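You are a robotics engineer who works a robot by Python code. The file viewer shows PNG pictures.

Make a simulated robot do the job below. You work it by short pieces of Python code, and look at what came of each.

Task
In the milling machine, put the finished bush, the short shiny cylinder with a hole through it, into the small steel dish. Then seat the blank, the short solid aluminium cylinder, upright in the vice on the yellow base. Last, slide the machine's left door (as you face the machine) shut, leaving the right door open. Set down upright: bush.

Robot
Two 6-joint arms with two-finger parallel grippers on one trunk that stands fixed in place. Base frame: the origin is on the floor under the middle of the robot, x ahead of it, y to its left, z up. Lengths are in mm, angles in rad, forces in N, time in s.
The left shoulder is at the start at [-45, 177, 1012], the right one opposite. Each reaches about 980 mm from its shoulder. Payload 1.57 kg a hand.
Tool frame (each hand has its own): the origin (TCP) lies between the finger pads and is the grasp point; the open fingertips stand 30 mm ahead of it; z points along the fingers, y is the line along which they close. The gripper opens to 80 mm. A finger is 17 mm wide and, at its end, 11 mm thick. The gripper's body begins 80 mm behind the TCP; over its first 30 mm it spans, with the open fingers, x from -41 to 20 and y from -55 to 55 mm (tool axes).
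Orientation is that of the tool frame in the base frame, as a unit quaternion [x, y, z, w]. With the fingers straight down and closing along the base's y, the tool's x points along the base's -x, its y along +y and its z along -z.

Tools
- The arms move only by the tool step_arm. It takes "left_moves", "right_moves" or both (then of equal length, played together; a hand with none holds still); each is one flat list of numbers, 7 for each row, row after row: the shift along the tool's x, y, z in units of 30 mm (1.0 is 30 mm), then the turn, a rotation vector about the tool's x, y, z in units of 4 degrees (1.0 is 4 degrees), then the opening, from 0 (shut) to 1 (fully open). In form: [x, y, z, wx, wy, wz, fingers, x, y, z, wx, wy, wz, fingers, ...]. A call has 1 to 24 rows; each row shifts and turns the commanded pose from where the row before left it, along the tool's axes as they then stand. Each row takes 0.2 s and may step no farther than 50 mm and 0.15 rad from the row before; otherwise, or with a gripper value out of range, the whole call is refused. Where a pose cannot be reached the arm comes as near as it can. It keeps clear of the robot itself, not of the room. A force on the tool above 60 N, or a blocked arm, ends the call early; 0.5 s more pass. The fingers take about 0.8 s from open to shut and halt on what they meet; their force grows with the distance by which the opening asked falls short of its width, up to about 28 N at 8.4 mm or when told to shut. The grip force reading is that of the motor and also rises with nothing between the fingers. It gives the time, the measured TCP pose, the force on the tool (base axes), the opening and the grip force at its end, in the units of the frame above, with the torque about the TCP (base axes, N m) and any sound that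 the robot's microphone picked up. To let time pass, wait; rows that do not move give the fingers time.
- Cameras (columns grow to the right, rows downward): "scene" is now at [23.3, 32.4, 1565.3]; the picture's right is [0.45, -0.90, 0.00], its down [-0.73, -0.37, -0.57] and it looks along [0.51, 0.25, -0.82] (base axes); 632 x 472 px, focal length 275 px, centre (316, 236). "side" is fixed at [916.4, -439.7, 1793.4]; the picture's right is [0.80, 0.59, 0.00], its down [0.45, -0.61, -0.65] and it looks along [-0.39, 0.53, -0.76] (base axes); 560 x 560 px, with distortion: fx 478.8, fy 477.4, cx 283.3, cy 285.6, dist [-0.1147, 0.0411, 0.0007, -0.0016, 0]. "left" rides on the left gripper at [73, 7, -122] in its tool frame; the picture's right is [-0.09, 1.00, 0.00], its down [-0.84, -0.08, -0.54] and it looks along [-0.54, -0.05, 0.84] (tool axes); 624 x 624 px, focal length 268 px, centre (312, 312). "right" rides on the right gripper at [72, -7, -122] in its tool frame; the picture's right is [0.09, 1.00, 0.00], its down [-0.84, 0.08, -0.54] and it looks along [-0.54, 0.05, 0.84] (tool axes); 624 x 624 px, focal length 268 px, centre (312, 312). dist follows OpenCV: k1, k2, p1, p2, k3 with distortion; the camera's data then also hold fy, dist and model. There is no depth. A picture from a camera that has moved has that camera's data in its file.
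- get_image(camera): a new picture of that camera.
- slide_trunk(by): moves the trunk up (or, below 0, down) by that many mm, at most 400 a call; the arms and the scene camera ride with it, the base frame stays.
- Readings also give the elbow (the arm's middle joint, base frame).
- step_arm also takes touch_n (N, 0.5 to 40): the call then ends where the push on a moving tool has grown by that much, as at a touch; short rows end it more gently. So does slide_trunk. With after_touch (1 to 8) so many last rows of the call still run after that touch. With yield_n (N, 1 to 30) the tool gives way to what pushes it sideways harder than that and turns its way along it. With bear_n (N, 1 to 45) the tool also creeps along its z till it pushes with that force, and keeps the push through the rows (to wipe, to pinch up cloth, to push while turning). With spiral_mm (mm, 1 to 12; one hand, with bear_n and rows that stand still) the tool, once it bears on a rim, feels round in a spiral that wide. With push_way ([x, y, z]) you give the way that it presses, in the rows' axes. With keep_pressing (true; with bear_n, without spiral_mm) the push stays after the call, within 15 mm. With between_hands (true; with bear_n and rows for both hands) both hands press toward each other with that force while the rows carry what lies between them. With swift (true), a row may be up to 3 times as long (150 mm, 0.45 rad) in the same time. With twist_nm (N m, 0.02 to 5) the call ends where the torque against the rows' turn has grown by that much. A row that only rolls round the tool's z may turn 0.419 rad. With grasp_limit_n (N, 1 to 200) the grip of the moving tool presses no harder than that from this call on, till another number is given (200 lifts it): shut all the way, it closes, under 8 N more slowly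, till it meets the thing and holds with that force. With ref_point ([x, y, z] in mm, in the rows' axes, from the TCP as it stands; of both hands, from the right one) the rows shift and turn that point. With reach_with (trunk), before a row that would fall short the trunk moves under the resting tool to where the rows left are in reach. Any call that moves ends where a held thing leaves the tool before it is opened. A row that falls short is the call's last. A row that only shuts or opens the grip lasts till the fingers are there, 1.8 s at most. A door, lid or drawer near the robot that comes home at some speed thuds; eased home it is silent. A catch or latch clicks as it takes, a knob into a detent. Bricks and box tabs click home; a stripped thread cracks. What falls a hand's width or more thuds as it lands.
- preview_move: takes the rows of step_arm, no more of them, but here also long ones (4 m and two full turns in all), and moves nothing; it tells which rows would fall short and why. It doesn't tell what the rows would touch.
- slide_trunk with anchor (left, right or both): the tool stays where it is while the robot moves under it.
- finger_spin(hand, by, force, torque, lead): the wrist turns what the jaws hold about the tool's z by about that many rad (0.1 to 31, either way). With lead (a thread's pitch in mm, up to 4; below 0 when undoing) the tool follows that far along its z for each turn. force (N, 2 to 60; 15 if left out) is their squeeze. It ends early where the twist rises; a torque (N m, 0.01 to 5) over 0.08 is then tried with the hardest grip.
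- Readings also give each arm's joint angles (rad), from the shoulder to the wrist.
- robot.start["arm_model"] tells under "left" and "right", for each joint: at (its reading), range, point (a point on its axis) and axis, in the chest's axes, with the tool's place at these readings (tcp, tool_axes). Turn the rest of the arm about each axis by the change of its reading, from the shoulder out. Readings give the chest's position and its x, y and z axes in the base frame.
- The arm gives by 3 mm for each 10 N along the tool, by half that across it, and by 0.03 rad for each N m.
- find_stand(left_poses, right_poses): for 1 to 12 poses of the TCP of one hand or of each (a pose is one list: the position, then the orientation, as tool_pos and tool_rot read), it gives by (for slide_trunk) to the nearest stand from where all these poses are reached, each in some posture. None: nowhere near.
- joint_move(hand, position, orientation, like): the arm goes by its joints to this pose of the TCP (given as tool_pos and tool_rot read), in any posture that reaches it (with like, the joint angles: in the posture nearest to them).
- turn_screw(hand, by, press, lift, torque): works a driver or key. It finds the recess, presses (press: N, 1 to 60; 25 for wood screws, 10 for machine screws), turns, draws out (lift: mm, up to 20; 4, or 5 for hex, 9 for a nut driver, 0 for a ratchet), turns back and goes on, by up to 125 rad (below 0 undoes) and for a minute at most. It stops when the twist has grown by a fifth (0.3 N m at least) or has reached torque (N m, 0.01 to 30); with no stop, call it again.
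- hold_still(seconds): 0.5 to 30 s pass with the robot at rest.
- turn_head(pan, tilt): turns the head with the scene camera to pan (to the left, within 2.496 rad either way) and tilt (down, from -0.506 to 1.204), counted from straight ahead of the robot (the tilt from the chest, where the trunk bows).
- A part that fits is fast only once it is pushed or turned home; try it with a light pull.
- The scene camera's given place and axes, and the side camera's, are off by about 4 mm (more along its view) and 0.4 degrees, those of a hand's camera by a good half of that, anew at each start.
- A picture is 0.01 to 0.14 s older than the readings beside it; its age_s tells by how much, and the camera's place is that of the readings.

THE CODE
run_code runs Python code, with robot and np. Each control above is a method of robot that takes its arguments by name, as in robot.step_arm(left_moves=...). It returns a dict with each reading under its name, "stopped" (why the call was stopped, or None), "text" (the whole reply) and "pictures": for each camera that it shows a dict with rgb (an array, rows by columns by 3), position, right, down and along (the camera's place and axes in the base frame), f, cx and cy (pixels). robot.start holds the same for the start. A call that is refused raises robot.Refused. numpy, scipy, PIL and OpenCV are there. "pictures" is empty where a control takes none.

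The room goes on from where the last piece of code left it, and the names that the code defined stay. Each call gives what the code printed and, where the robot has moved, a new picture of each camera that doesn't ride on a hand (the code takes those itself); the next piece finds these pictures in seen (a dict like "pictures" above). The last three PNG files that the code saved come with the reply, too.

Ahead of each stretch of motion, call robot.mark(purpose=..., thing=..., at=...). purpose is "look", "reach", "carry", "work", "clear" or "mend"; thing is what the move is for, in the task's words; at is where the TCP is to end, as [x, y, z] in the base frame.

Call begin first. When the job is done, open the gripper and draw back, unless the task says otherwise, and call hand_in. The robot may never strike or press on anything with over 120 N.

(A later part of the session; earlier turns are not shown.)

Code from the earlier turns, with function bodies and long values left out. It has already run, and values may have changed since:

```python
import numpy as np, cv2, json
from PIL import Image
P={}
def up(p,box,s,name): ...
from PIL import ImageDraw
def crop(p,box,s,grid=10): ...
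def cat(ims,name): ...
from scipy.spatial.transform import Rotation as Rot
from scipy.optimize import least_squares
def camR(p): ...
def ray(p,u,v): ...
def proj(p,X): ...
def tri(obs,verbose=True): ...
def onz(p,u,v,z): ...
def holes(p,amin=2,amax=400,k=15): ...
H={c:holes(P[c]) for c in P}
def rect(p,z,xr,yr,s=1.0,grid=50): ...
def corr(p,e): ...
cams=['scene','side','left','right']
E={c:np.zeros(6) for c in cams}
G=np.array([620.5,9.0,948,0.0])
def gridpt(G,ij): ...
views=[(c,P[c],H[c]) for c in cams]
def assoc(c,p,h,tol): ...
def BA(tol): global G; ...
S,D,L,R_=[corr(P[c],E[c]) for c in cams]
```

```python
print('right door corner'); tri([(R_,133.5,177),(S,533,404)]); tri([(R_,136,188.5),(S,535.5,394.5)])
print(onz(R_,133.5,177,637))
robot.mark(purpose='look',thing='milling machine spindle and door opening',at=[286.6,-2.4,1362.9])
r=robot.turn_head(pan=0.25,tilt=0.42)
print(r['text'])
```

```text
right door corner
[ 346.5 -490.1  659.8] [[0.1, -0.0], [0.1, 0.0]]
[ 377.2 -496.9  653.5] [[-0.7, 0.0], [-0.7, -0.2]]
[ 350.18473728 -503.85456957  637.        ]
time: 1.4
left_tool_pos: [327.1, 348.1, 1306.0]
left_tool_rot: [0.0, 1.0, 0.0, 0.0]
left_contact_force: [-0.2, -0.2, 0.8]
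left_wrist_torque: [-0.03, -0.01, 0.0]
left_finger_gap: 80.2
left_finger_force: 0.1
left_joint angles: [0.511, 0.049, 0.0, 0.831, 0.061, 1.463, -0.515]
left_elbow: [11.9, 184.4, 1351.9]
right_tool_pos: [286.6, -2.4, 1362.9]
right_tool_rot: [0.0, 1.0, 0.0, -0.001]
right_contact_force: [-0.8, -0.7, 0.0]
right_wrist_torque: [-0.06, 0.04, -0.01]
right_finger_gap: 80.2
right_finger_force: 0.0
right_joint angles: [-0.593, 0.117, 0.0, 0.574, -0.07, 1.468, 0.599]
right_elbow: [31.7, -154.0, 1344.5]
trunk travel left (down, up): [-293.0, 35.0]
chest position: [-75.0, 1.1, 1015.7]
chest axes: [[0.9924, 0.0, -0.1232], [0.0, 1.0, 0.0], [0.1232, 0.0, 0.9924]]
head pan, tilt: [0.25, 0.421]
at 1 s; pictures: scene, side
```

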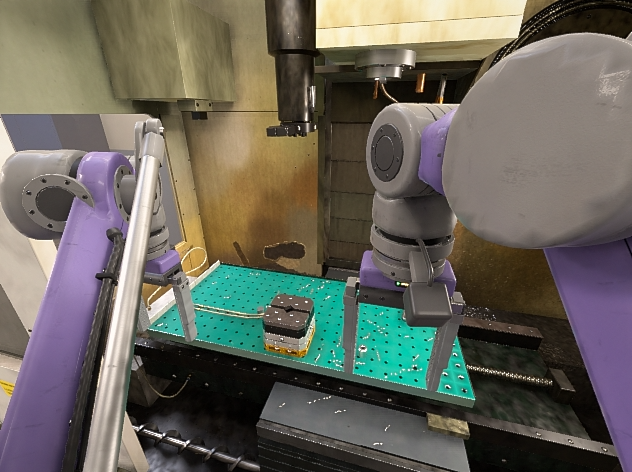

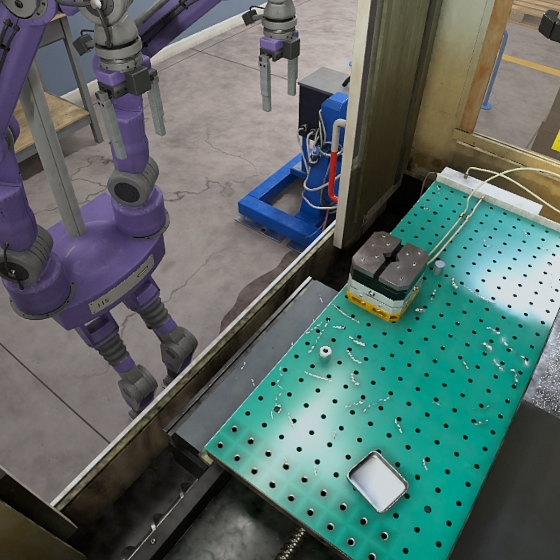

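```python
S1=corr(seen['scene'],E['scene'])
print({k:v for k,v in S1.items() if k!='rgb'})
cat([crop(S1,(240,20,460,160),4,20),crop(D,(510,0,560,60),9)],'a.png')
tri([(S1,268,133),(D,541,25)])
for u,v in [(385,80),(420,92),(290,137),(180,100)]:
    o,d=ray(S1,u,v); print([(o+d*(x-o[0])/d[0]).round() for x in (600,700,800,900)])
q=[0,1,0,0]
print(robot.find_stand(right_poses=[[670,40,985]+q,[886,-123,985]+q,[886,-123,1040]+q],left_poses=[[757,406,995]+q,[757,406,1130]+q,[680,270,1100]+q])['text'])
print(robot.find_stand(right_poses=[[670,40,985]+q],left_poses=[[757,406,995]+q,[757,406,1130]+q,[680,270,1100]+q])['text'])
```

```text
{'position': array([  48.63043692,   23.88919876, 1610.50456436]), 'right': array([ 0.24883274, -0.96854184,  0.00299611]), 'down': array([-0.39437065, -0.10414405, -0.91303111]), 'along': array([ 0.88462086,  0.22601045, -0.40787892]), 'f': 275.1, 'cx': 316.0, 'cy': 236.0, 'age_s': 0.122}
[ 796.5  349.6 1555.4] [[0.5, 1.3], [0.9, -2.7]]
[array([ 600.,   43., 1662.]), array([ 700.,   46., 1671.]), array([ 800.,   50., 1680.]), array([ 900.,   53., 1690.])]
[array([ 600.,  -17., 1643.]), array([ 700.,  -24., 1649.]), array([ 800.,  -32., 1655.]), array([ 900.,  -39., 1660.])]
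[array([ 600.,  218., 1566.]), array([ 700.,  253., 1558.]), array([ 800.,  288., 1550.]), array([ 900.,  324., 1542.])]
[array([ 600.,  459., 1634.]), array([ 700.,  538., 1638.]), array([ 800.,  617., 1642.]), array([ 900.,  695., 1646.])]
by: None
by: None
at 1 s; pictures: scene, side, a.png
```

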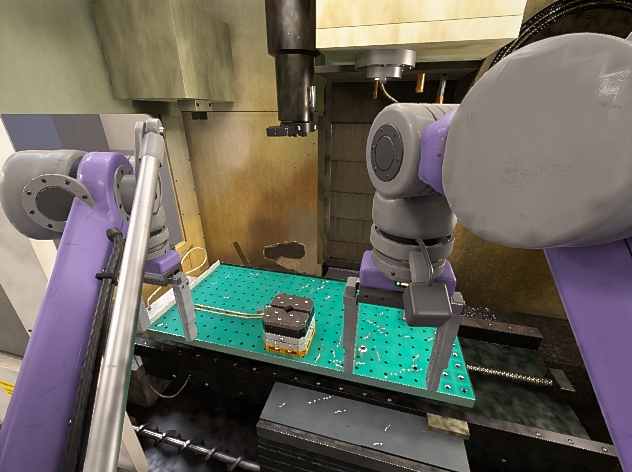

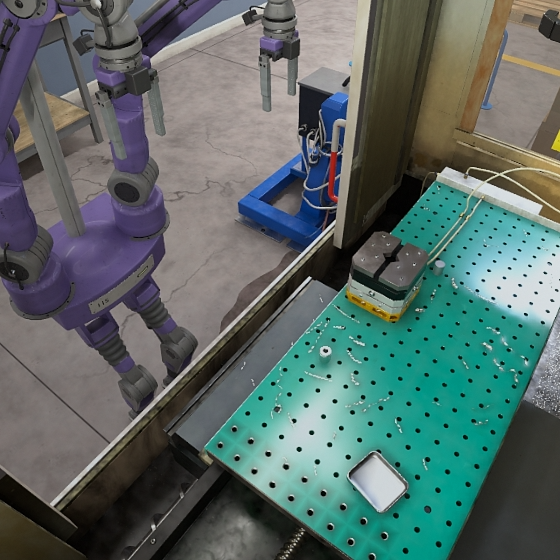

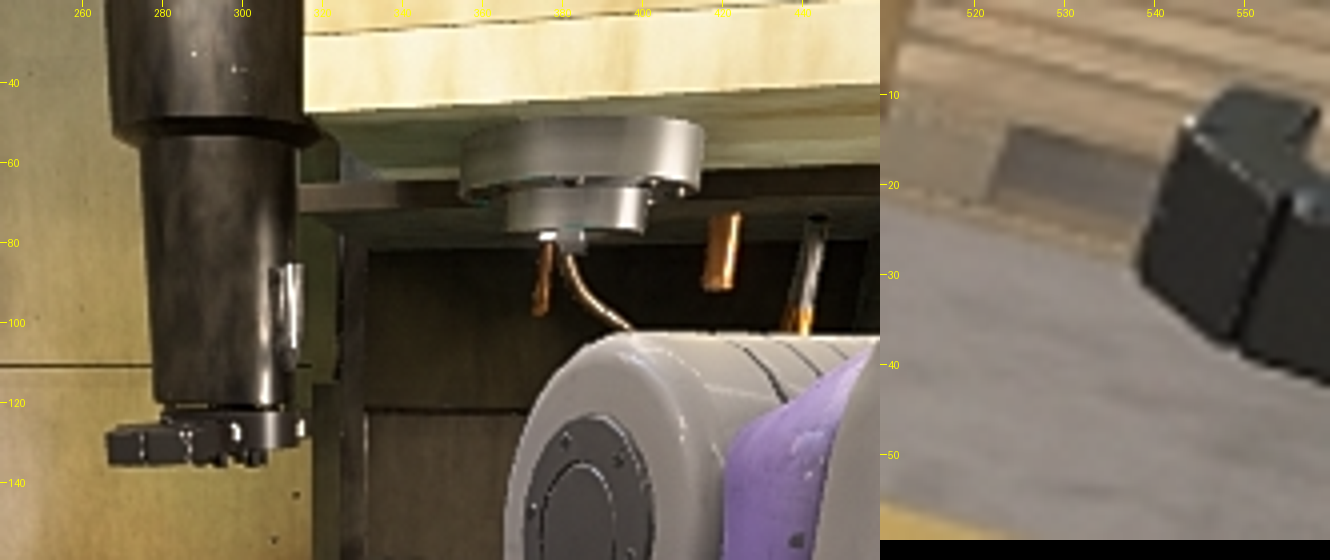

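```python
def ori(tilt,yaw,roll=0):
    # tilt from straight down toward the heading yaw (deg)
    return Rot.from_euler('z',yaw,degrees=True)*Rot.from_euler('y',-tilt,degrees=True)*Rot.from_quat([0,1,0,0])*Rot.from_euler('z',roll,degrees=True)
def pose(pt,tilt,yaw,ahead=20,roll=0):
    R=ori(tilt,yaw,roll); return np.array(pt,float)-R.apply([0,0,ahead]),R
def pl(ps): return [float(v) for v in ps[0]]+[float(v) for v in ps[1].as_quat()]
for t in range(20,75,5):
    a=robot.find_stand(right_poses=[pl(pose([886,-123,972],t,3))])['by']
    a2=robot.find_stand(right_poses=[pl(pose([875,-120,972],t,3)),pl(pose([870,-120,1000],t,3))])['by']
    b=robot.find_stand(right_poses=[pl(pose([670,40,970],t,15))])['by']
    c=robot.find_stand(left_poses=[pl(pose([757,406,972],t,15))])['by']
    d=robot.find_stand(left_poses=[pl(pose([680,270,1110],t,8))])['by']
    print(t,a,a2,b,c,d)
```

```text
20 None None 0.0 None None
25 None None 0.0 None 0.0
30 None None 0.0 None 0.0
35 None None 0.0 0.0 0.0
40 None None 0.0 0.0 0.0
45 None None 0.0 0.0 0.0
50 None None 0.0 0.0 0.0
55 None None 0.0 0.0 0.0
60 None 0.0 0.0 0.0 0.0
65 0.0 0.0 0.0 0.0 0.0
70 0.0 0.0 0.0 0.0 0.0
at 1 s; pictures: scene, side
```

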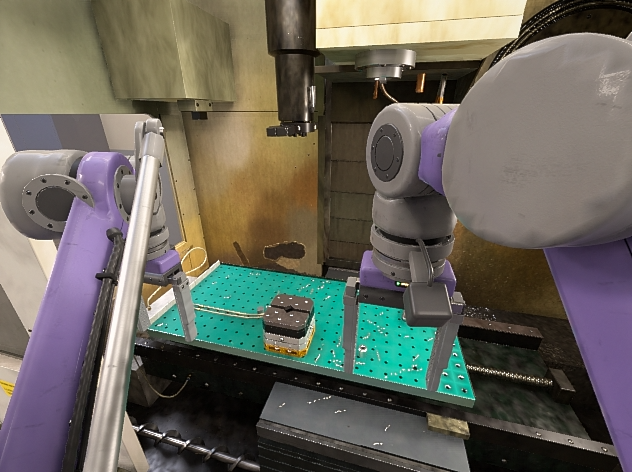

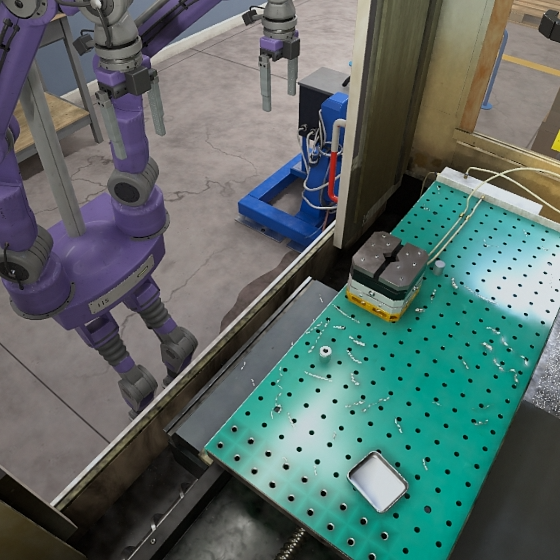

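```python
st=robot.start
def tool(r,h): return np.array(r[h+'_tool_pos'],float),Rot.from_quat(r[h+'_tool_rot'])
def drawbox(im,p,box,s,ps,lo,hi,col):
    d=ImageDraw.Draw(im); import itertools
    C=np.array(list(itertools.product(*zip(lo,hi))),float)
    uv=(proj(p,ps[0]+ps[1].apply(C))-box[:2]+0.5)*s
    for i in range(8):
        for b in (1,2,4):
            if not i&b: d.line([tuple(uv[i]),tuple(uv[i|b])],fill=col)
ims=[]
for h,box in (('right',(60,0,180,170)),('left',(230,0,320,130))):
    im=crop(D,box,6); ps=tool(st,h)
    drawbox(im,D,np.array(box),6,ps,(-41,-55,-110),(20,55,-80),'red')
    drawbox(im,D,np.array(box),6,ps,(-8.5,40,-30),(8.5,51,30),'yellow')
    drawbox(im,D,np.array(box),6,ps,(-8.5,-51,-30),(8.5,-40,30),'yellow')
    ims.append(im)
cat(ims,'a.png')
```

```text
at 1 s; pictures: a.png
```

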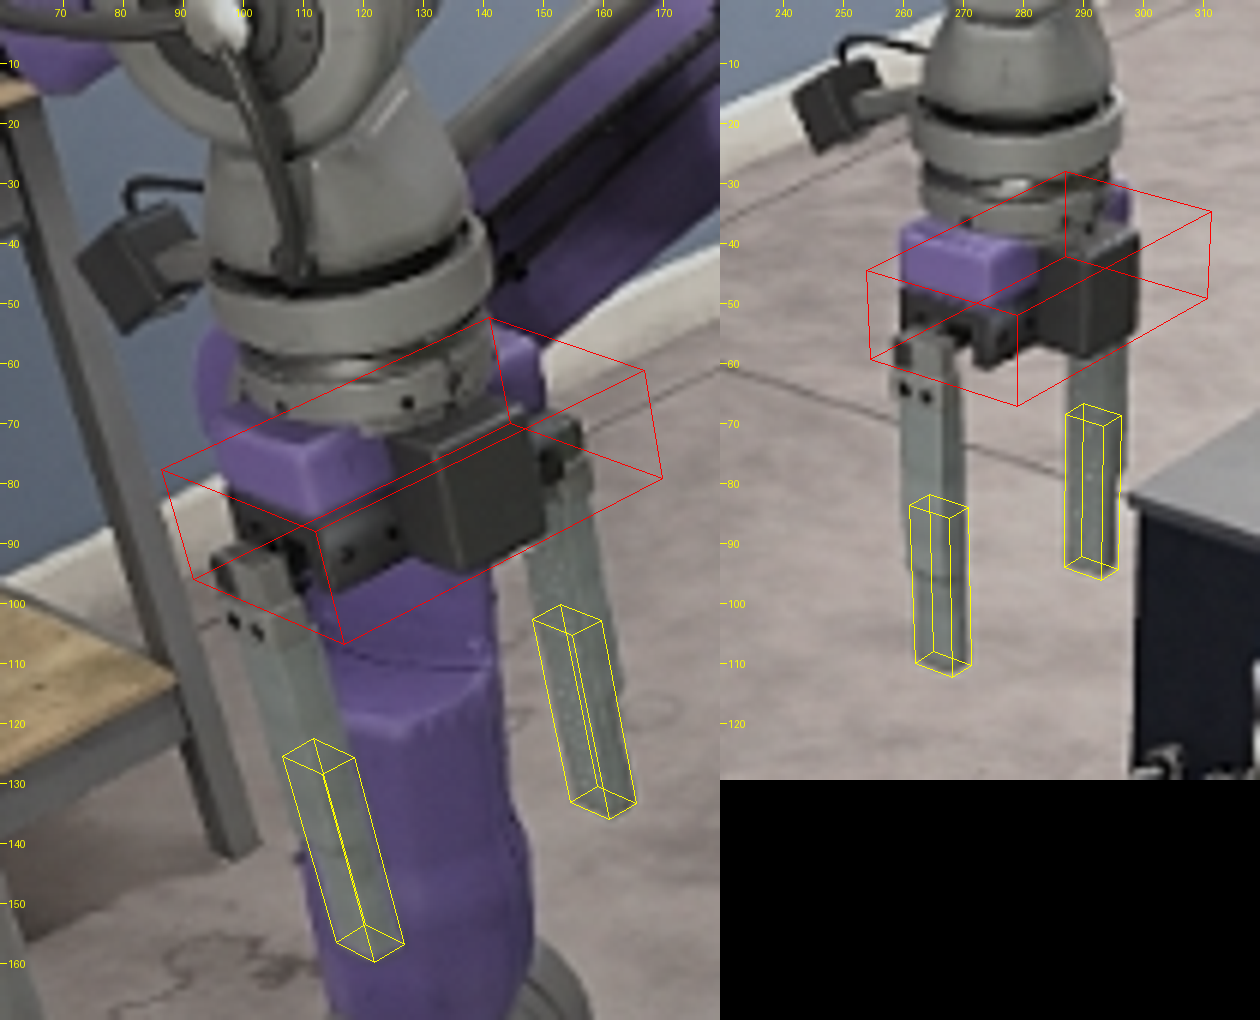

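```python
R0=Rot.from_matrix(np.array([[0,0,-1],[0,1,0],[1,0,0]],float).T)
cur=r
def chest():
    return np.array(cur['chest position'],float),Rot.from_matrix(np.array(cur['chest axes'],float).T)
def fk(h,q,full=False):
    s=1 if h=='left' else -1
    q1,q2,_,q4,q5,q6,q7=q
    Rz=Rot.from_euler('z',s*q1); sh=np.array([30,s*176.6,0])
    el=sh+Rz.apply([343.2*np.sin(q2),0,343.2*np.cos(q2)])
    w0=el+Rz.apply([316.8*np.sin(q4),0,316.8*np.cos(q4)])
    w=w0+Rz.apply([100,0,0])
    R=Rz*Rot.from_euler('x',-s*q5)*Rot.from_euler('y',q6)*Rot.from_euler('x',-s*q7)*R0
    t=w+R.apply([0,0,220]); c,Rc=chest()
    if full: return [c+Rc.apply(v) for v in (sh,el,w0,w,t)]
    return c+Rc.apply(t),Rc*R
def ik(h,ps,q0):
    idx=[0,1,3,4,5,6]
    def f(x):
        q=np.zeros(7);q[idx]=x;p,R=fk(h,q); return np.r_[p-ps[0],300*(R*ps[1].inv()).as_rotvec()]
    s=least_squares(f,np.array(q0,float)[idx]); q=np.zeros(7);q[idx]=s.x; return q,np.linalg.norm(s.fun)
for h in ('left','right'):
    p,R=fk(h,cur[h+'_joint angles']); print(p.round(1),R.as_quat().round(3),cur[h+'_tool_pos'])
def rows(p0,path,grips):
    out=[];p,R=p0
    for (p2,R2),g in zip(path,grips):
        out+= list(R.inv().apply(p2-p)/30)+list(np.degrees((R.inv()*R2).as_rotvec())/4)+[g]
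        p,R=p2,R2
    return [float(v) for v in out]
qs=[-0.1,0.9,0,1.6,0.4,0.35,2.7]
for pt,t,y in [([670,40,972],65,26),([880,-122,972],65,10),([880,-122,1005],65,10),([880,-122,972],65,8),([876,-121,972],65,9),([880,-122,972],68,8)]:
    q,e=ik('right',pose(pt,t,y,20,180),qs); print(pt,t,y,q.round(2),round(e,2), robot.find_stand(right_poses=[pl(pose(pt,t,y,20,180))])['by'])
```

```text
[ 327.   349.2 1306.4] [ 0.  1. -0.  0.] [327.1, 348.1, 1306.0]
[ 2.8650e+02 -1.2000e+00  1.3624e+03] [ 0.001  1.    -0.     0.   ] [286.6, -2.4, 1362.9]
[670, 40, 972] 65 26 [-0.23  0.49  0.    2.17  0.53  0.38  2.52] 0.0 0.0
[880, -122, 972] 65 10 [-0.02  0.98  0.    1.71  0.41  0.34  2.68] 0.0 0.0
[880, -122, 1005] 65 10 [-0.02  0.94  0.    1.63  0.41  0.34  2.68] 0.0 0.0
[880, -122, 972] 65 8 [-0.03  0.97  0.    1.71  0.3   0.33  2.81] 0.0 0.0
[876, -121, 972] 65 9 [-0.03  0.96  0.    1.73  0.35  0.34  2.75] 0.0 0.0
[880, -122, 972] 68 8 [-0.03  0.97  0.    1.76  0.36  0.28  2.75] 0.0 0.0
at 1 s; pictures: scene, side
```

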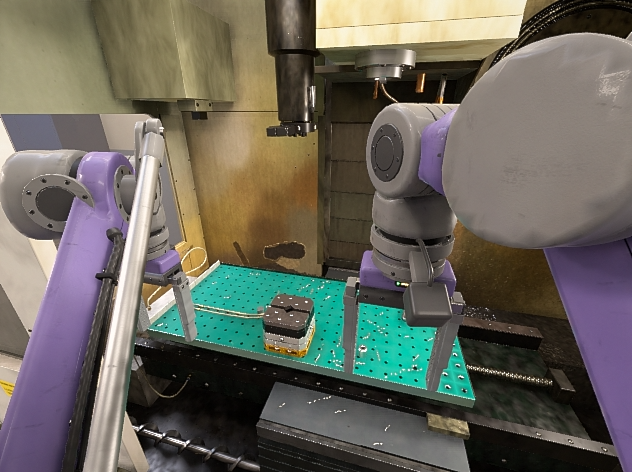

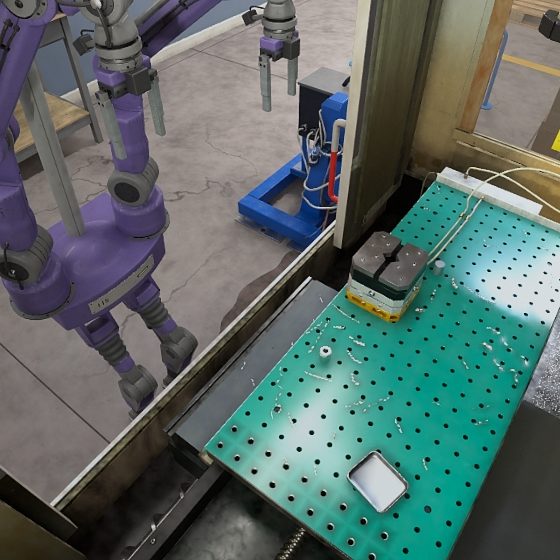

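```python
def chest():
    return np.array(cur['chest position'],float)-[0,1.1,0],Rot.from_matrix(np.array(cur['chest axes'],float).T)
def resample(dense,vmax=40,wmax=0.13,n=None,ramp=3):
    c=[0]
    for a,b in zip(dense[:-1],dense[1:]):
        c.append(c[-1]+max(np.linalg.norm(b[0]-a[0])/vmax,(a[1].inv()*b[1]).magnitude()/wmax)+1e-9)
    c=np.array(c); n=n or 1
    while True:
        w=np.array([min(1,(i+1)/ramp,(n-i)/ramp) for i in range(n)])
        if w.sum()>=c[-1]: break
        n+=1
    out=[]
    for s in np.cumsum(w)/w.sum()*c[-1]:
        k=min(max(np.searchsorted(c,s)-1,0),len(dense)-2); f=np.clip((s-c[k])/(c[k+1]-c[k]),0,1)
        out.append(lerp(dense[k],dense[k+1],f))
    return out
def lerp(a,b,f): return a[0]+(b[0]-a[0])*f, a[1]*Rot.from_rotvec((a[1].inv()*b[1]).as_rotvec()*f)
def jpath(h,p0,q0,ps,qs,N=100):
    q0,_=ik(h,p0,q0); q1,e=ik(h,ps,qs); assert e<0.1
    return [fk(h,q0+(q1-q0)*f) for f in np.linspace(0,1,N)]
def show(h,path,q):
    for ps in path:
        q,e=ik(h,ps,q); print(ps[0].round(),'tip',(ps[0]+ps[1].apply([0,0,30])).round(),q.round(2),round(e,1))
    return q
gB=pose([670,40,971],65,24,20,180)
preB=(gB[0]-gB[1].apply([0,0,50])+[0,0,15],gB[1])
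p0=tool(cur,'right')
path=resample(jpath('right',p0,cur['right_joint angles'],preB,qs),wmax=0.14)
print(len(path)); show('right',path,cur['right_joint angles'])
mv=rows(p0,path,np.linspace(1,0.7,len(path)))
print(robot.preview_move(right_moves=mv)['text'])
```

```text
23
[ 296.    4. 1357.] tip [ 296.    5. 1327.] [-0.59  0.12  0.    0.6  -0.06  1.45  0.63] 0.0
[ 315.   17. 1346.] tip [ 316.   18. 1316.] [-0.57  0.13  0.    0.65 -0.04  1.41  0.7 ] 0.0
[ 342.   34. 1328.] tip [ 344.   37. 1298.] [-0.56  0.14  0.    0.73 -0.02  1.36  0.8 ] 0.0
[ 369.   49. 1310.] tip [ 372.   54. 1281.] [-0.54  0.15  0.    0.8   0.01  1.3   0.89] 0.0
[ 395.   63. 1292.] tip [ 399.   68. 1262.] [-0.52  0.16  0.    0.88  0.04  1.25  0.99] 0.0
[ 420.   74. 1273.] tip [ 425.   81. 1244.] [-0.5   0.17  0.    0.96  0.06  1.2   1.09] 0.0
[ 444.   84. 1254.] tip [ 450.   92. 1226.] [-0.49  0.18  0.    1.03  0.09  1.14  1.19] 0.0
[ 467.   91. 1235.] tip [ 474.  100. 1207.] [-0.47  0.19  0.    1.11  0.11  1.09  1.28] 0.0
[ 488.   97. 1216.] tip [ 497.  107. 1189.] [-0.45  0.2   0.    1.18  0.14  1.04  1.38] 0.0
[ 508.  100. 1197.] tip [ 518.  111. 1171.] [-0.43  0.21  0.    1.26  0.16  0.98  1.48] 0.0
[ 526.  102. 1179.] tip [ 538.  113. 1154.] [-0.42  0.22  0.    1.33  0.19  0.93  1.57] 0.0
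[ 543.  102. 1161.] tip [ 556.  114. 1136.] [-0.4   0.22  0.    1.41  0.21  0.88  1.67] 0.0
[ 558.  100. 1143.] tip [ 573.  112. 1120.] [-0.38  0.23  0.    1.48  0.24  0.83  1.76] 0.0
[ 572.   96. 1126.] tip [ 587.  109. 1103.] [-0.37  0.24  0.    1.56  0.26  0.78  1.86] 0.0
[ 584.   91. 1109.] tip [ 600.  104. 1088.] [-0.35  0.25  0.    1.63  0.29  0.72  1.95] 0.0
[ 593.   84. 1093.] tip [ 611.   97. 1073.] [-0.33  0.26  0.    1.7   0.31  0.67  2.04] 0.0
[ 601.   76. 1078.] tip [ 621.   89. 1059.] [-0.32  0.27  0.    1.78  0.33  0.62  2.14] 0.0
[ 608.   66. 1063.] tip [ 628.   79. 1046.] [-0.3   0.28  0.    1.85  0.36  0.57  2.23] 0.0
[ 612.   55. 1050.] tip [ 633.   67. 1033.] [-0.28  0.29  0.    1.92  0.38  0.52  2.32] 0.0
[ 614.   42. 1037.] tip [ 637.   55. 1022.] [-0.27  0.3   0.    2.    0.41  0.46  2.42] 0.0
[ 614.   29. 1026.] tip [ 638.   40. 1012.] [-0.25  0.31  0.    2.07  0.43  0.41  2.51] 0.0
[ 613.   19. 1019.] tip [ 637.   30. 1006.] [-0.24  0.31  0.    2.12  0.45  0.38  2.57] 0.0
[ 612.   14. 1016.] tip [ 637.   25. 1003.] [-0.23  0.32  0.    2.14  0.46  0.36  2.61] 0.0
every row is in reach
at 1 s; pictures: scene, side
```

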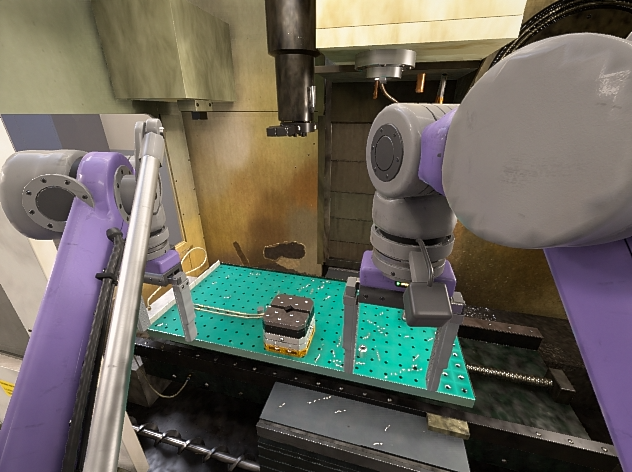

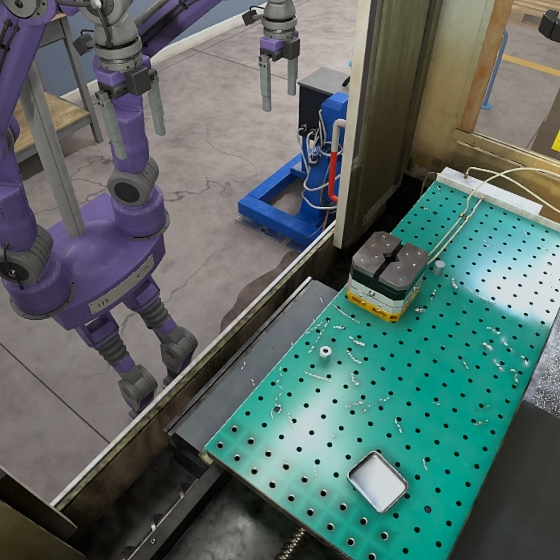

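```python
jp=jpath('right',p0,cur['right_joint angles'],preB,qs)
dense=[(p0[0]+(preB[0]-p0[0])*f,ps[1]) for f,ps in zip(np.linspace(0,1,len(jp)),jp)]
path=resample(dense,wmax=0.14)
show('right',path[::3]+[path[-1]],cur['right_joint angles'])
mv=rows(p0,path,np.linspace(1,0.7,len(path)))
pv=robot.preview_move(right_moves=mv)['text']; print(pv)
CMD={'left':tool(cur,'left'),'right':p0}
def brief(r,h):
    print('t',r['time'],'stopped',r['stopped'],'|',*[f"{k}={r[h+'_'+k]}" for k in ('tool_pos','tool_rot','contact_force','wrist_torque','finger_gap','finger_force','joint angles')],'chest',r['chest position'])
def snap(c):
    p=robot.get_image(camera=c)['pictures'][c]; return p,corr(p,E[c])
if pv.startswith('every row'):
    robot.mark(purpose='reach',thing='finished bush',at=[float(v) for v in gB[0]])
    cur=robot.step_arm(right_moves=mv); brief(cur,'right'); CMD['right']=preB; print(preB[0],preB[1].as_quat())
    raw1,R1=snap('right'); Image.fromarray(R1['rgb']).resize((1248,1248),Image.BICUBIC).save('a.png')
```

```text
[ 292.   -2. 1357.] tip [ 292.   -2. 1327.] [-0.58  0.1   0.    0.61 -0.06  1.45  0.62] 0.0
[ 335.    0. 1311.] tip [ 338.    4. 1282.] [-0.46 -0.02  0.    0.83  0.03  1.31  0.81] 0.0
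[ 383.    2. 1261.] tip [ 389.   10. 1232.] [-0.36 -0.09  0.    1.05  0.14  1.16  1.05] 0.0
[ 429.    5. 1211.] tip [ 439.   16. 1185.] [-0.29 -0.11  0.    1.26  0.25  1.01  1.31] 0.0
[ 475.    7. 1162.] tip [ 489.   20. 1138.] [-0.24 -0.09  0.    1.48  0.36  0.87  1.58] 0.0
[ 521.   10. 1113.] tip [ 539.   23. 1093.] [-0.22 -0.01  0.    1.71  0.44  0.71  1.88] 0.0
[ 567.   12. 1064.] tip [ 588.   25. 1048.] [-0.22  0.13  0.    1.93  0.48  0.54  2.21] 0.0
[ 607.   14. 1021.] tip [ 631.   25. 1008.] [-0.23  0.29  0.    2.12  0.47  0.38  2.56] 0.0
[ 612.   14. 1016.] tip [ 637.   25. 1003.] [-0.23  0.32  0.    2.14  0.46  0.36  2.61] 0.0
every row is in reach
t 6.3 stopped None | tool_pos=[611.9, 14.8, 1015.8] tool_rot=[0.823, 0.177, 0.528, -0.111] contact_force=[-0.6, 0.6, 0.0] wrist_torque=[-0.02, 0.0, 0.0] finger_gap=56.4 finger_force=0.1 joint angles=[-0.236, 0.316, 0.0, 2.149, 0.464, 0.358, 2.594] chest [-74.9, 1.1, 1015.7]
[ 612.04326465   14.19599892 1015.58327832] [ 0.82496132  0.17535094  0.52555832 -0.11171087]
at 6 s; pictures: scene, side, a.png
```

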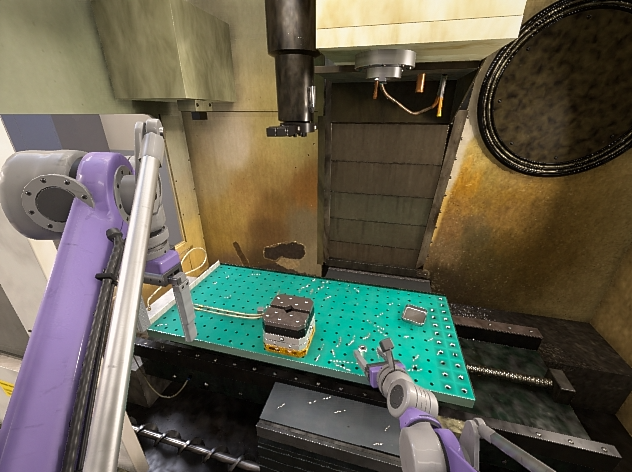

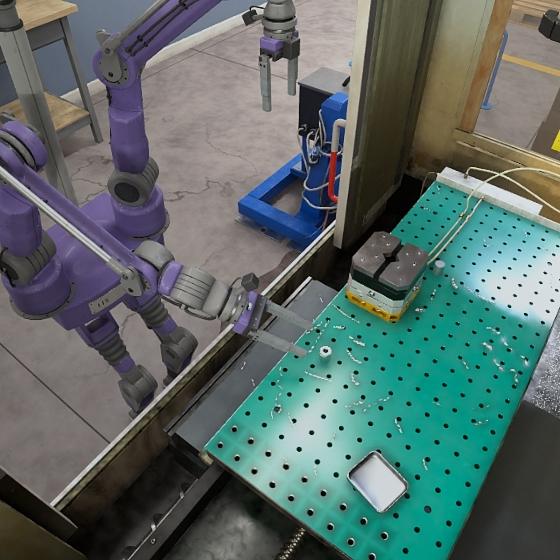

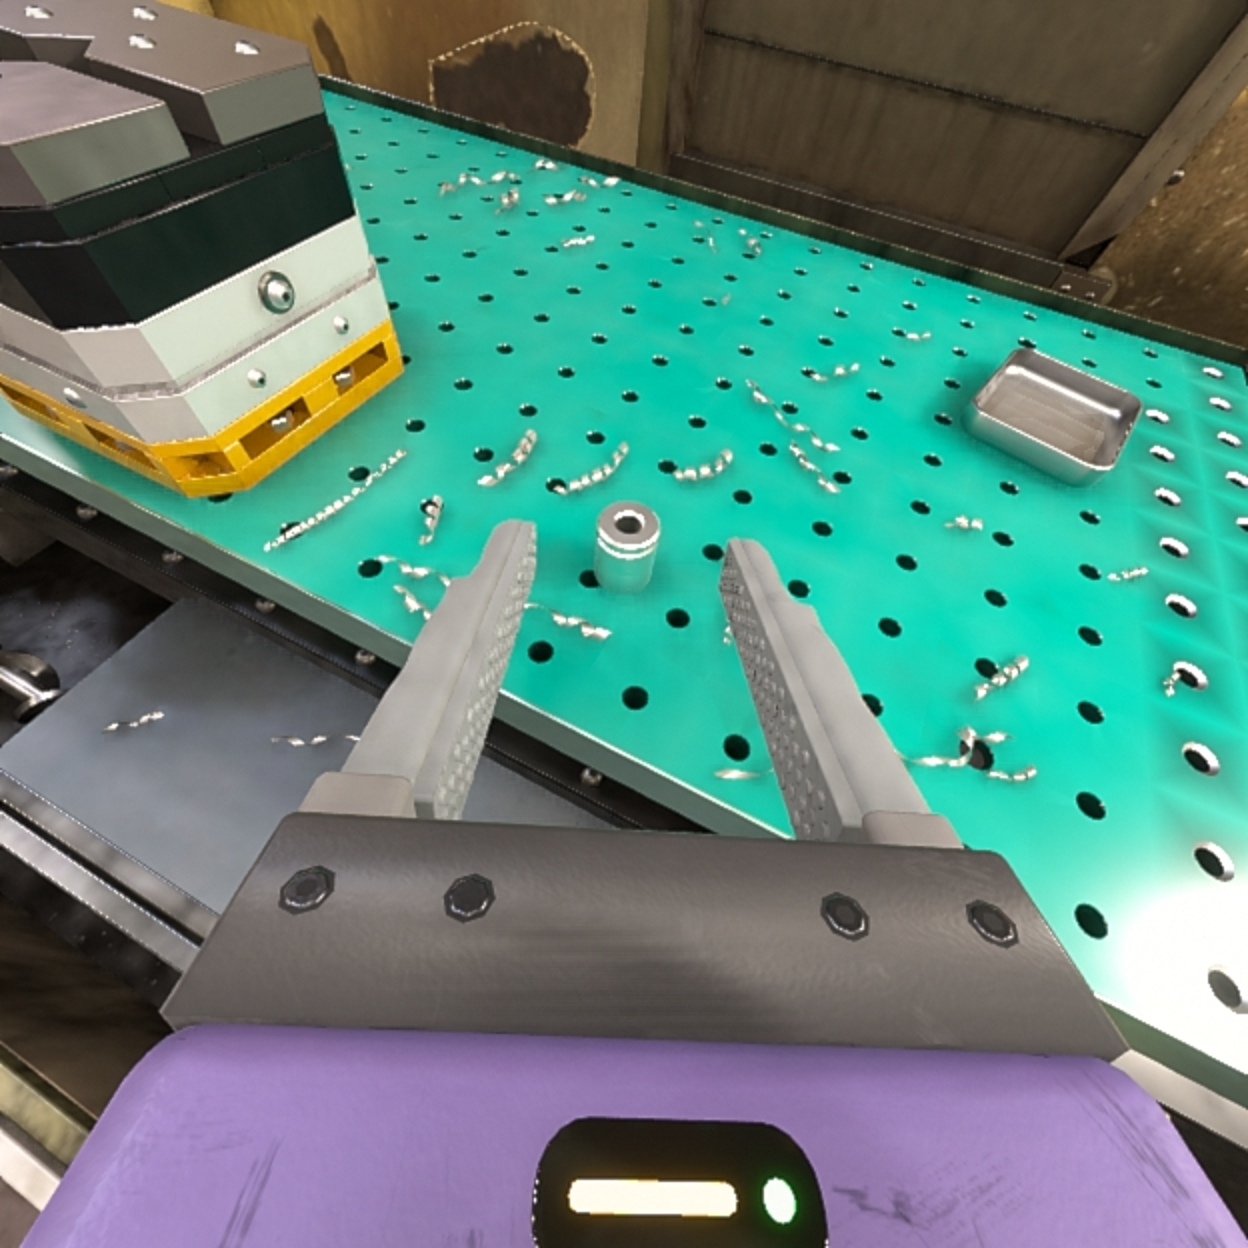

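```python
views.append(('right',raw1,holes(raw1,k=31)))
views.append(('scene',seen['scene'],holes(seen['scene'])))
BA(8);BA(3)
for c in cams: print(c,E[c][:3].round(1),np.degrees(E[c][3:]).round(2))
S,D,L,R_=[corr(P[c],E[c]) for c in cams]; R1=corr(raw1,E['right'])
cat([crop(R1,(285,240,345,305),10),crop(R1,(470,165,580,255),8)],'a.png')
crop(R1,(0,0,200,130),6).save('b.png')
tri([(D,325.1,350.3),(S,411.3,188),(R_,314.9,355.6),(R1,314,261.3)])
```

```text
G [621.2063  10.0946 950.6687  -0.    ] [88, 115, 43, 54, 20, 73] rms 0.114012231288055 med 0.05531328119664636
G [ 6.211871e+02  1.009280e+01  9.506911e+02 -1.000000e-04] [88, 115, 43, 54, 20, 72] rms 0.11147533088096269 med 0.05503549668262053
scene [-1.6  0.1  0.4] [ 0.11 -0.05 -0.19]
side [ 0.9 -0.1 -0.8] [ 0.08  0.05 -0.05]
left [ 1.9  1.4 -6. ] [-0.19  0.03 -0.04]
right [-0.6 -0.3  3.3] [ 0.16 -0.19  0.14]
[670.7  40.4 978.8] [[-0.2, 0.2], [0.1, 0.0], [0.2, 0.7], [-1.0, 1.7]]
at 6 s; pictures: a.png, b.png
```

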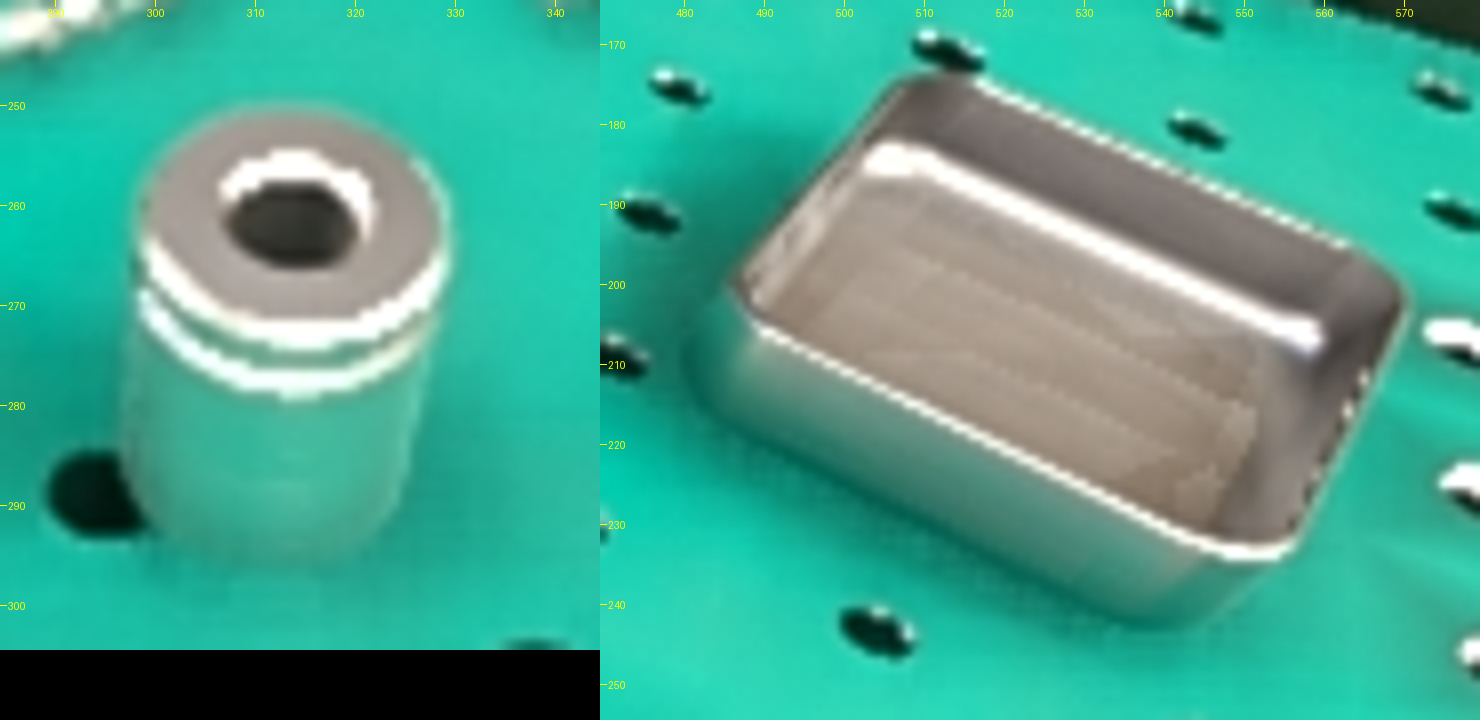

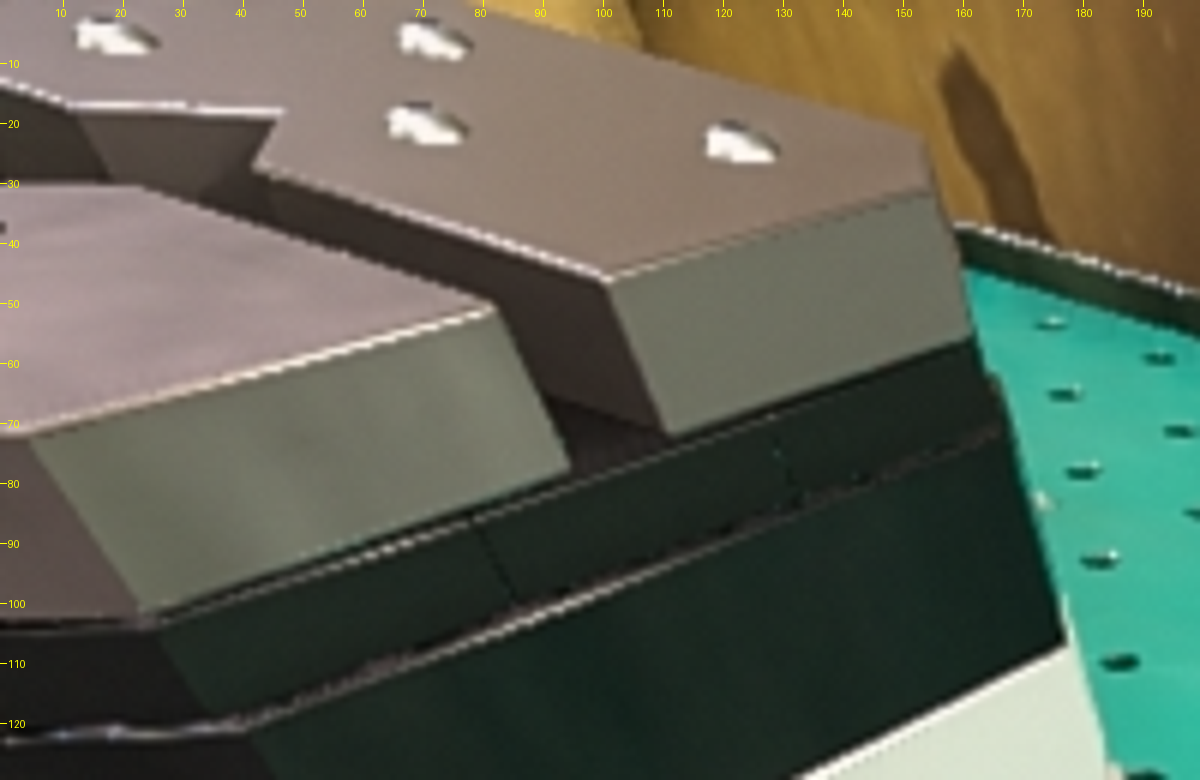

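```python
def circ(c,r,ax=None):
    a=np.linspace(0,2*np.pi,60); v=np.c_[r*np.cos(a),r*np.sin(a),0*a]
    if ax is not None: v=ax.apply(v)
    return np.array(c)+v
def over(p,box,s,curves,grid=10):
    im=crop(p,box,s,grid); d=ImageDraw.Draw(im)
    for C in curves:
        uv=(proj(p,C)-np.array(box[:2])+0.5)*s; d.line([tuple(x) for x in uv],fill='red')
    return im
bt=tri([(D,325.1,350.0),(R1,313.8,260.3)])
cv=[circ(bt-[0,0,1],12.5),circ([bt[0],bt[1],G[2]+1],12.5)]
cat([over(R1,(285,240,345,305),10,cv),over(D,(310,338,340,370),20,cv)],'a.png')
cat([rect(D,967,(820,950),(-190,-60),5,10),rect(R1,967,(820,950),(-190,-60),5,10)],'b.png')
a=tri([(R1,100,46),(D,378.5,275.5)]); 
o,d=ray(R1,111,72); print(o+d*(a[1]-o[1])/d[1])
a=tri([(R1,82,51),(D,373.5,273.3)]); 
o,d=ray(R1,94.5,77); print(o+d*(a[1]-o[1])/d[1])
```

```text
[671.1  40.2 981.4] [[0.0, -0.0], [0.1, 0.1]]
[ 687.   206.  1067.9] [[-1.5, -1.1], [0.0, 0.4]]
[ 687.6591493   206.03929921 1054.67386914]
[ 675.   206.5 1067.2] [[-0.4, -0.3], [0.0, 0.1]]
[ 675.34987783  206.46179715 1054.76807831]
at 6 s; pictures: a.png, b.png
```

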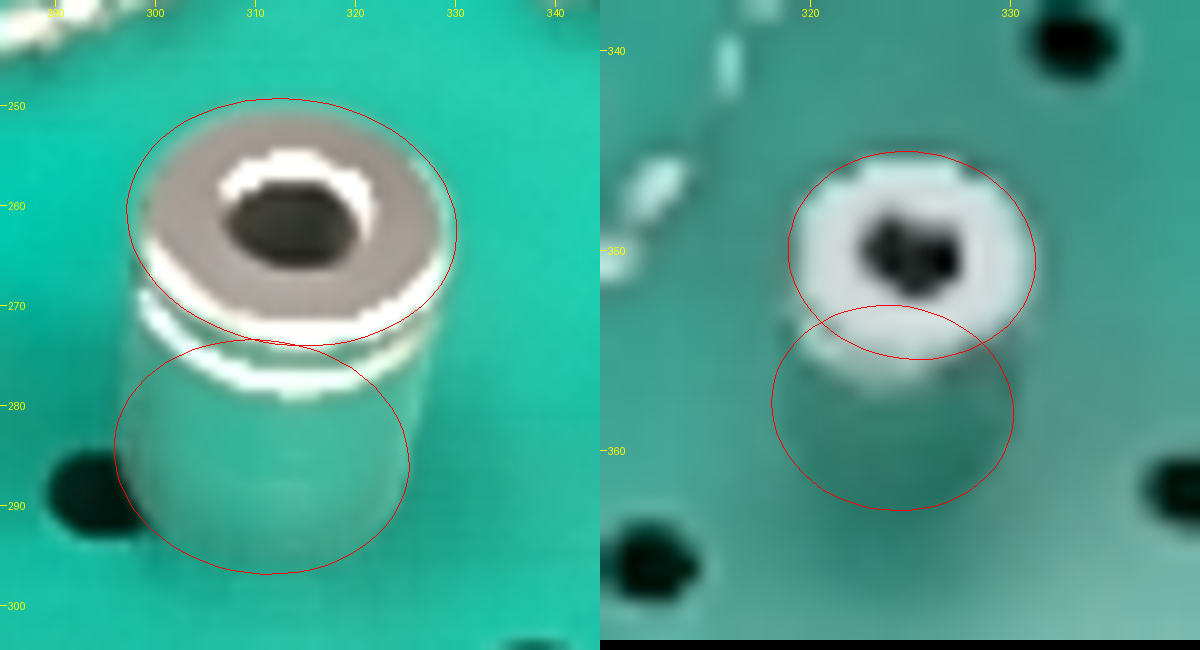

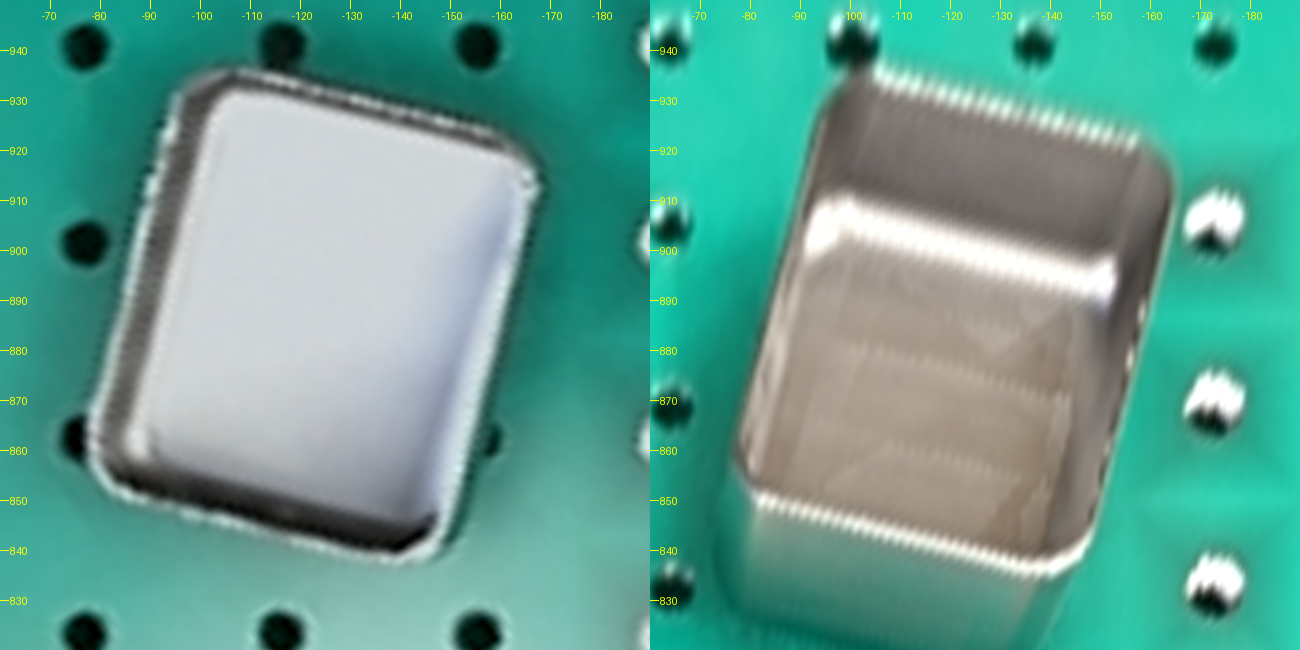

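```python
def line(a,b,N=30): return [lerp(a,b,f) for f in np.linspace(0,1,N)]
def go(h,path,grips,**kw):
    global cur
    if np.isscalar(grips): grips=[grips]*len(path)
    mv=rows(CMD[h],path,grips)
    pv=robot.preview_move(**{h+'_moves':mv})['text']
    if not pv.startswith('every row'): raise RuntimeError(pv)
    cur=robot.step_arm(**{h+'_moves':mv},**kw); brief(cur,h)
    CMD[h]=path[-1] if cur['stopped'] is None else tool(cur,h)
    m=tool(cur,h); print('  err',(m[0]-path[-1][0]).round(1),np.degrees((m[1]*path[-1][1].inv()).as_rotvec()).round(2))
    return cur
gB=pose([671,40.2,972],65,24,20,180)
path=resample(line(CMD['right'],gB),vmax=18,ramp=2)
robot.mark(purpose='reach',thing='finished bush',at=[float(v) for v in gB[0]])
go('right',path,np.linspace(0.7,0.55,len(path)))
m=tool(cur,'right')
if cur['stopped'] is None and np.linalg.norm(m[0]-gB[0])<2.5:
    go('right',[gB,gB],0.0)
raw2,R2=snap('right'); crop(R2,(212,200,412,400),5,20).save('a.png')
```

```text
t 7.7 stopped None | tool_pos=[653.6, 32.6, 981.5] tool_rot=[0.823, 0.177, 0.528, -0.112] contact_force=[0.2, -1.0, -0.6] wrist_torque=[-0.02, -0.02, -0.03] finger_gap=44.2 finger_force=0.1 joint angles=[-0.248, 0.487, 0.0, 2.173, 0.433, 0.351, 2.627] chest [-75.0, 1.1, 1015.7]
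  err [-0.8 -0.2  1. ] [ 0.   -0.36  0.18]
t 8.7 stopped None | tool_pos=[653.9, 32.3, 981.5] tool_rot=[0.824, 0.176, 0.527, -0.111] contact_force=[0.2, 0.0, -0.6] wrist_torque=[-0.02, 0.01, 0.01] finger_gap=22.8 finger_force=27.6 joint angles=[-0.248, 0.487, 0.0, 2.169, 0.429, 0.354, 2.63] chest [-75.0, 1.1, 1015.7]
  err [-0.5 -0.5  1. ] [-0.07 -0.22  0.02]
at 9 s; pictures: scene, side, a.png
```

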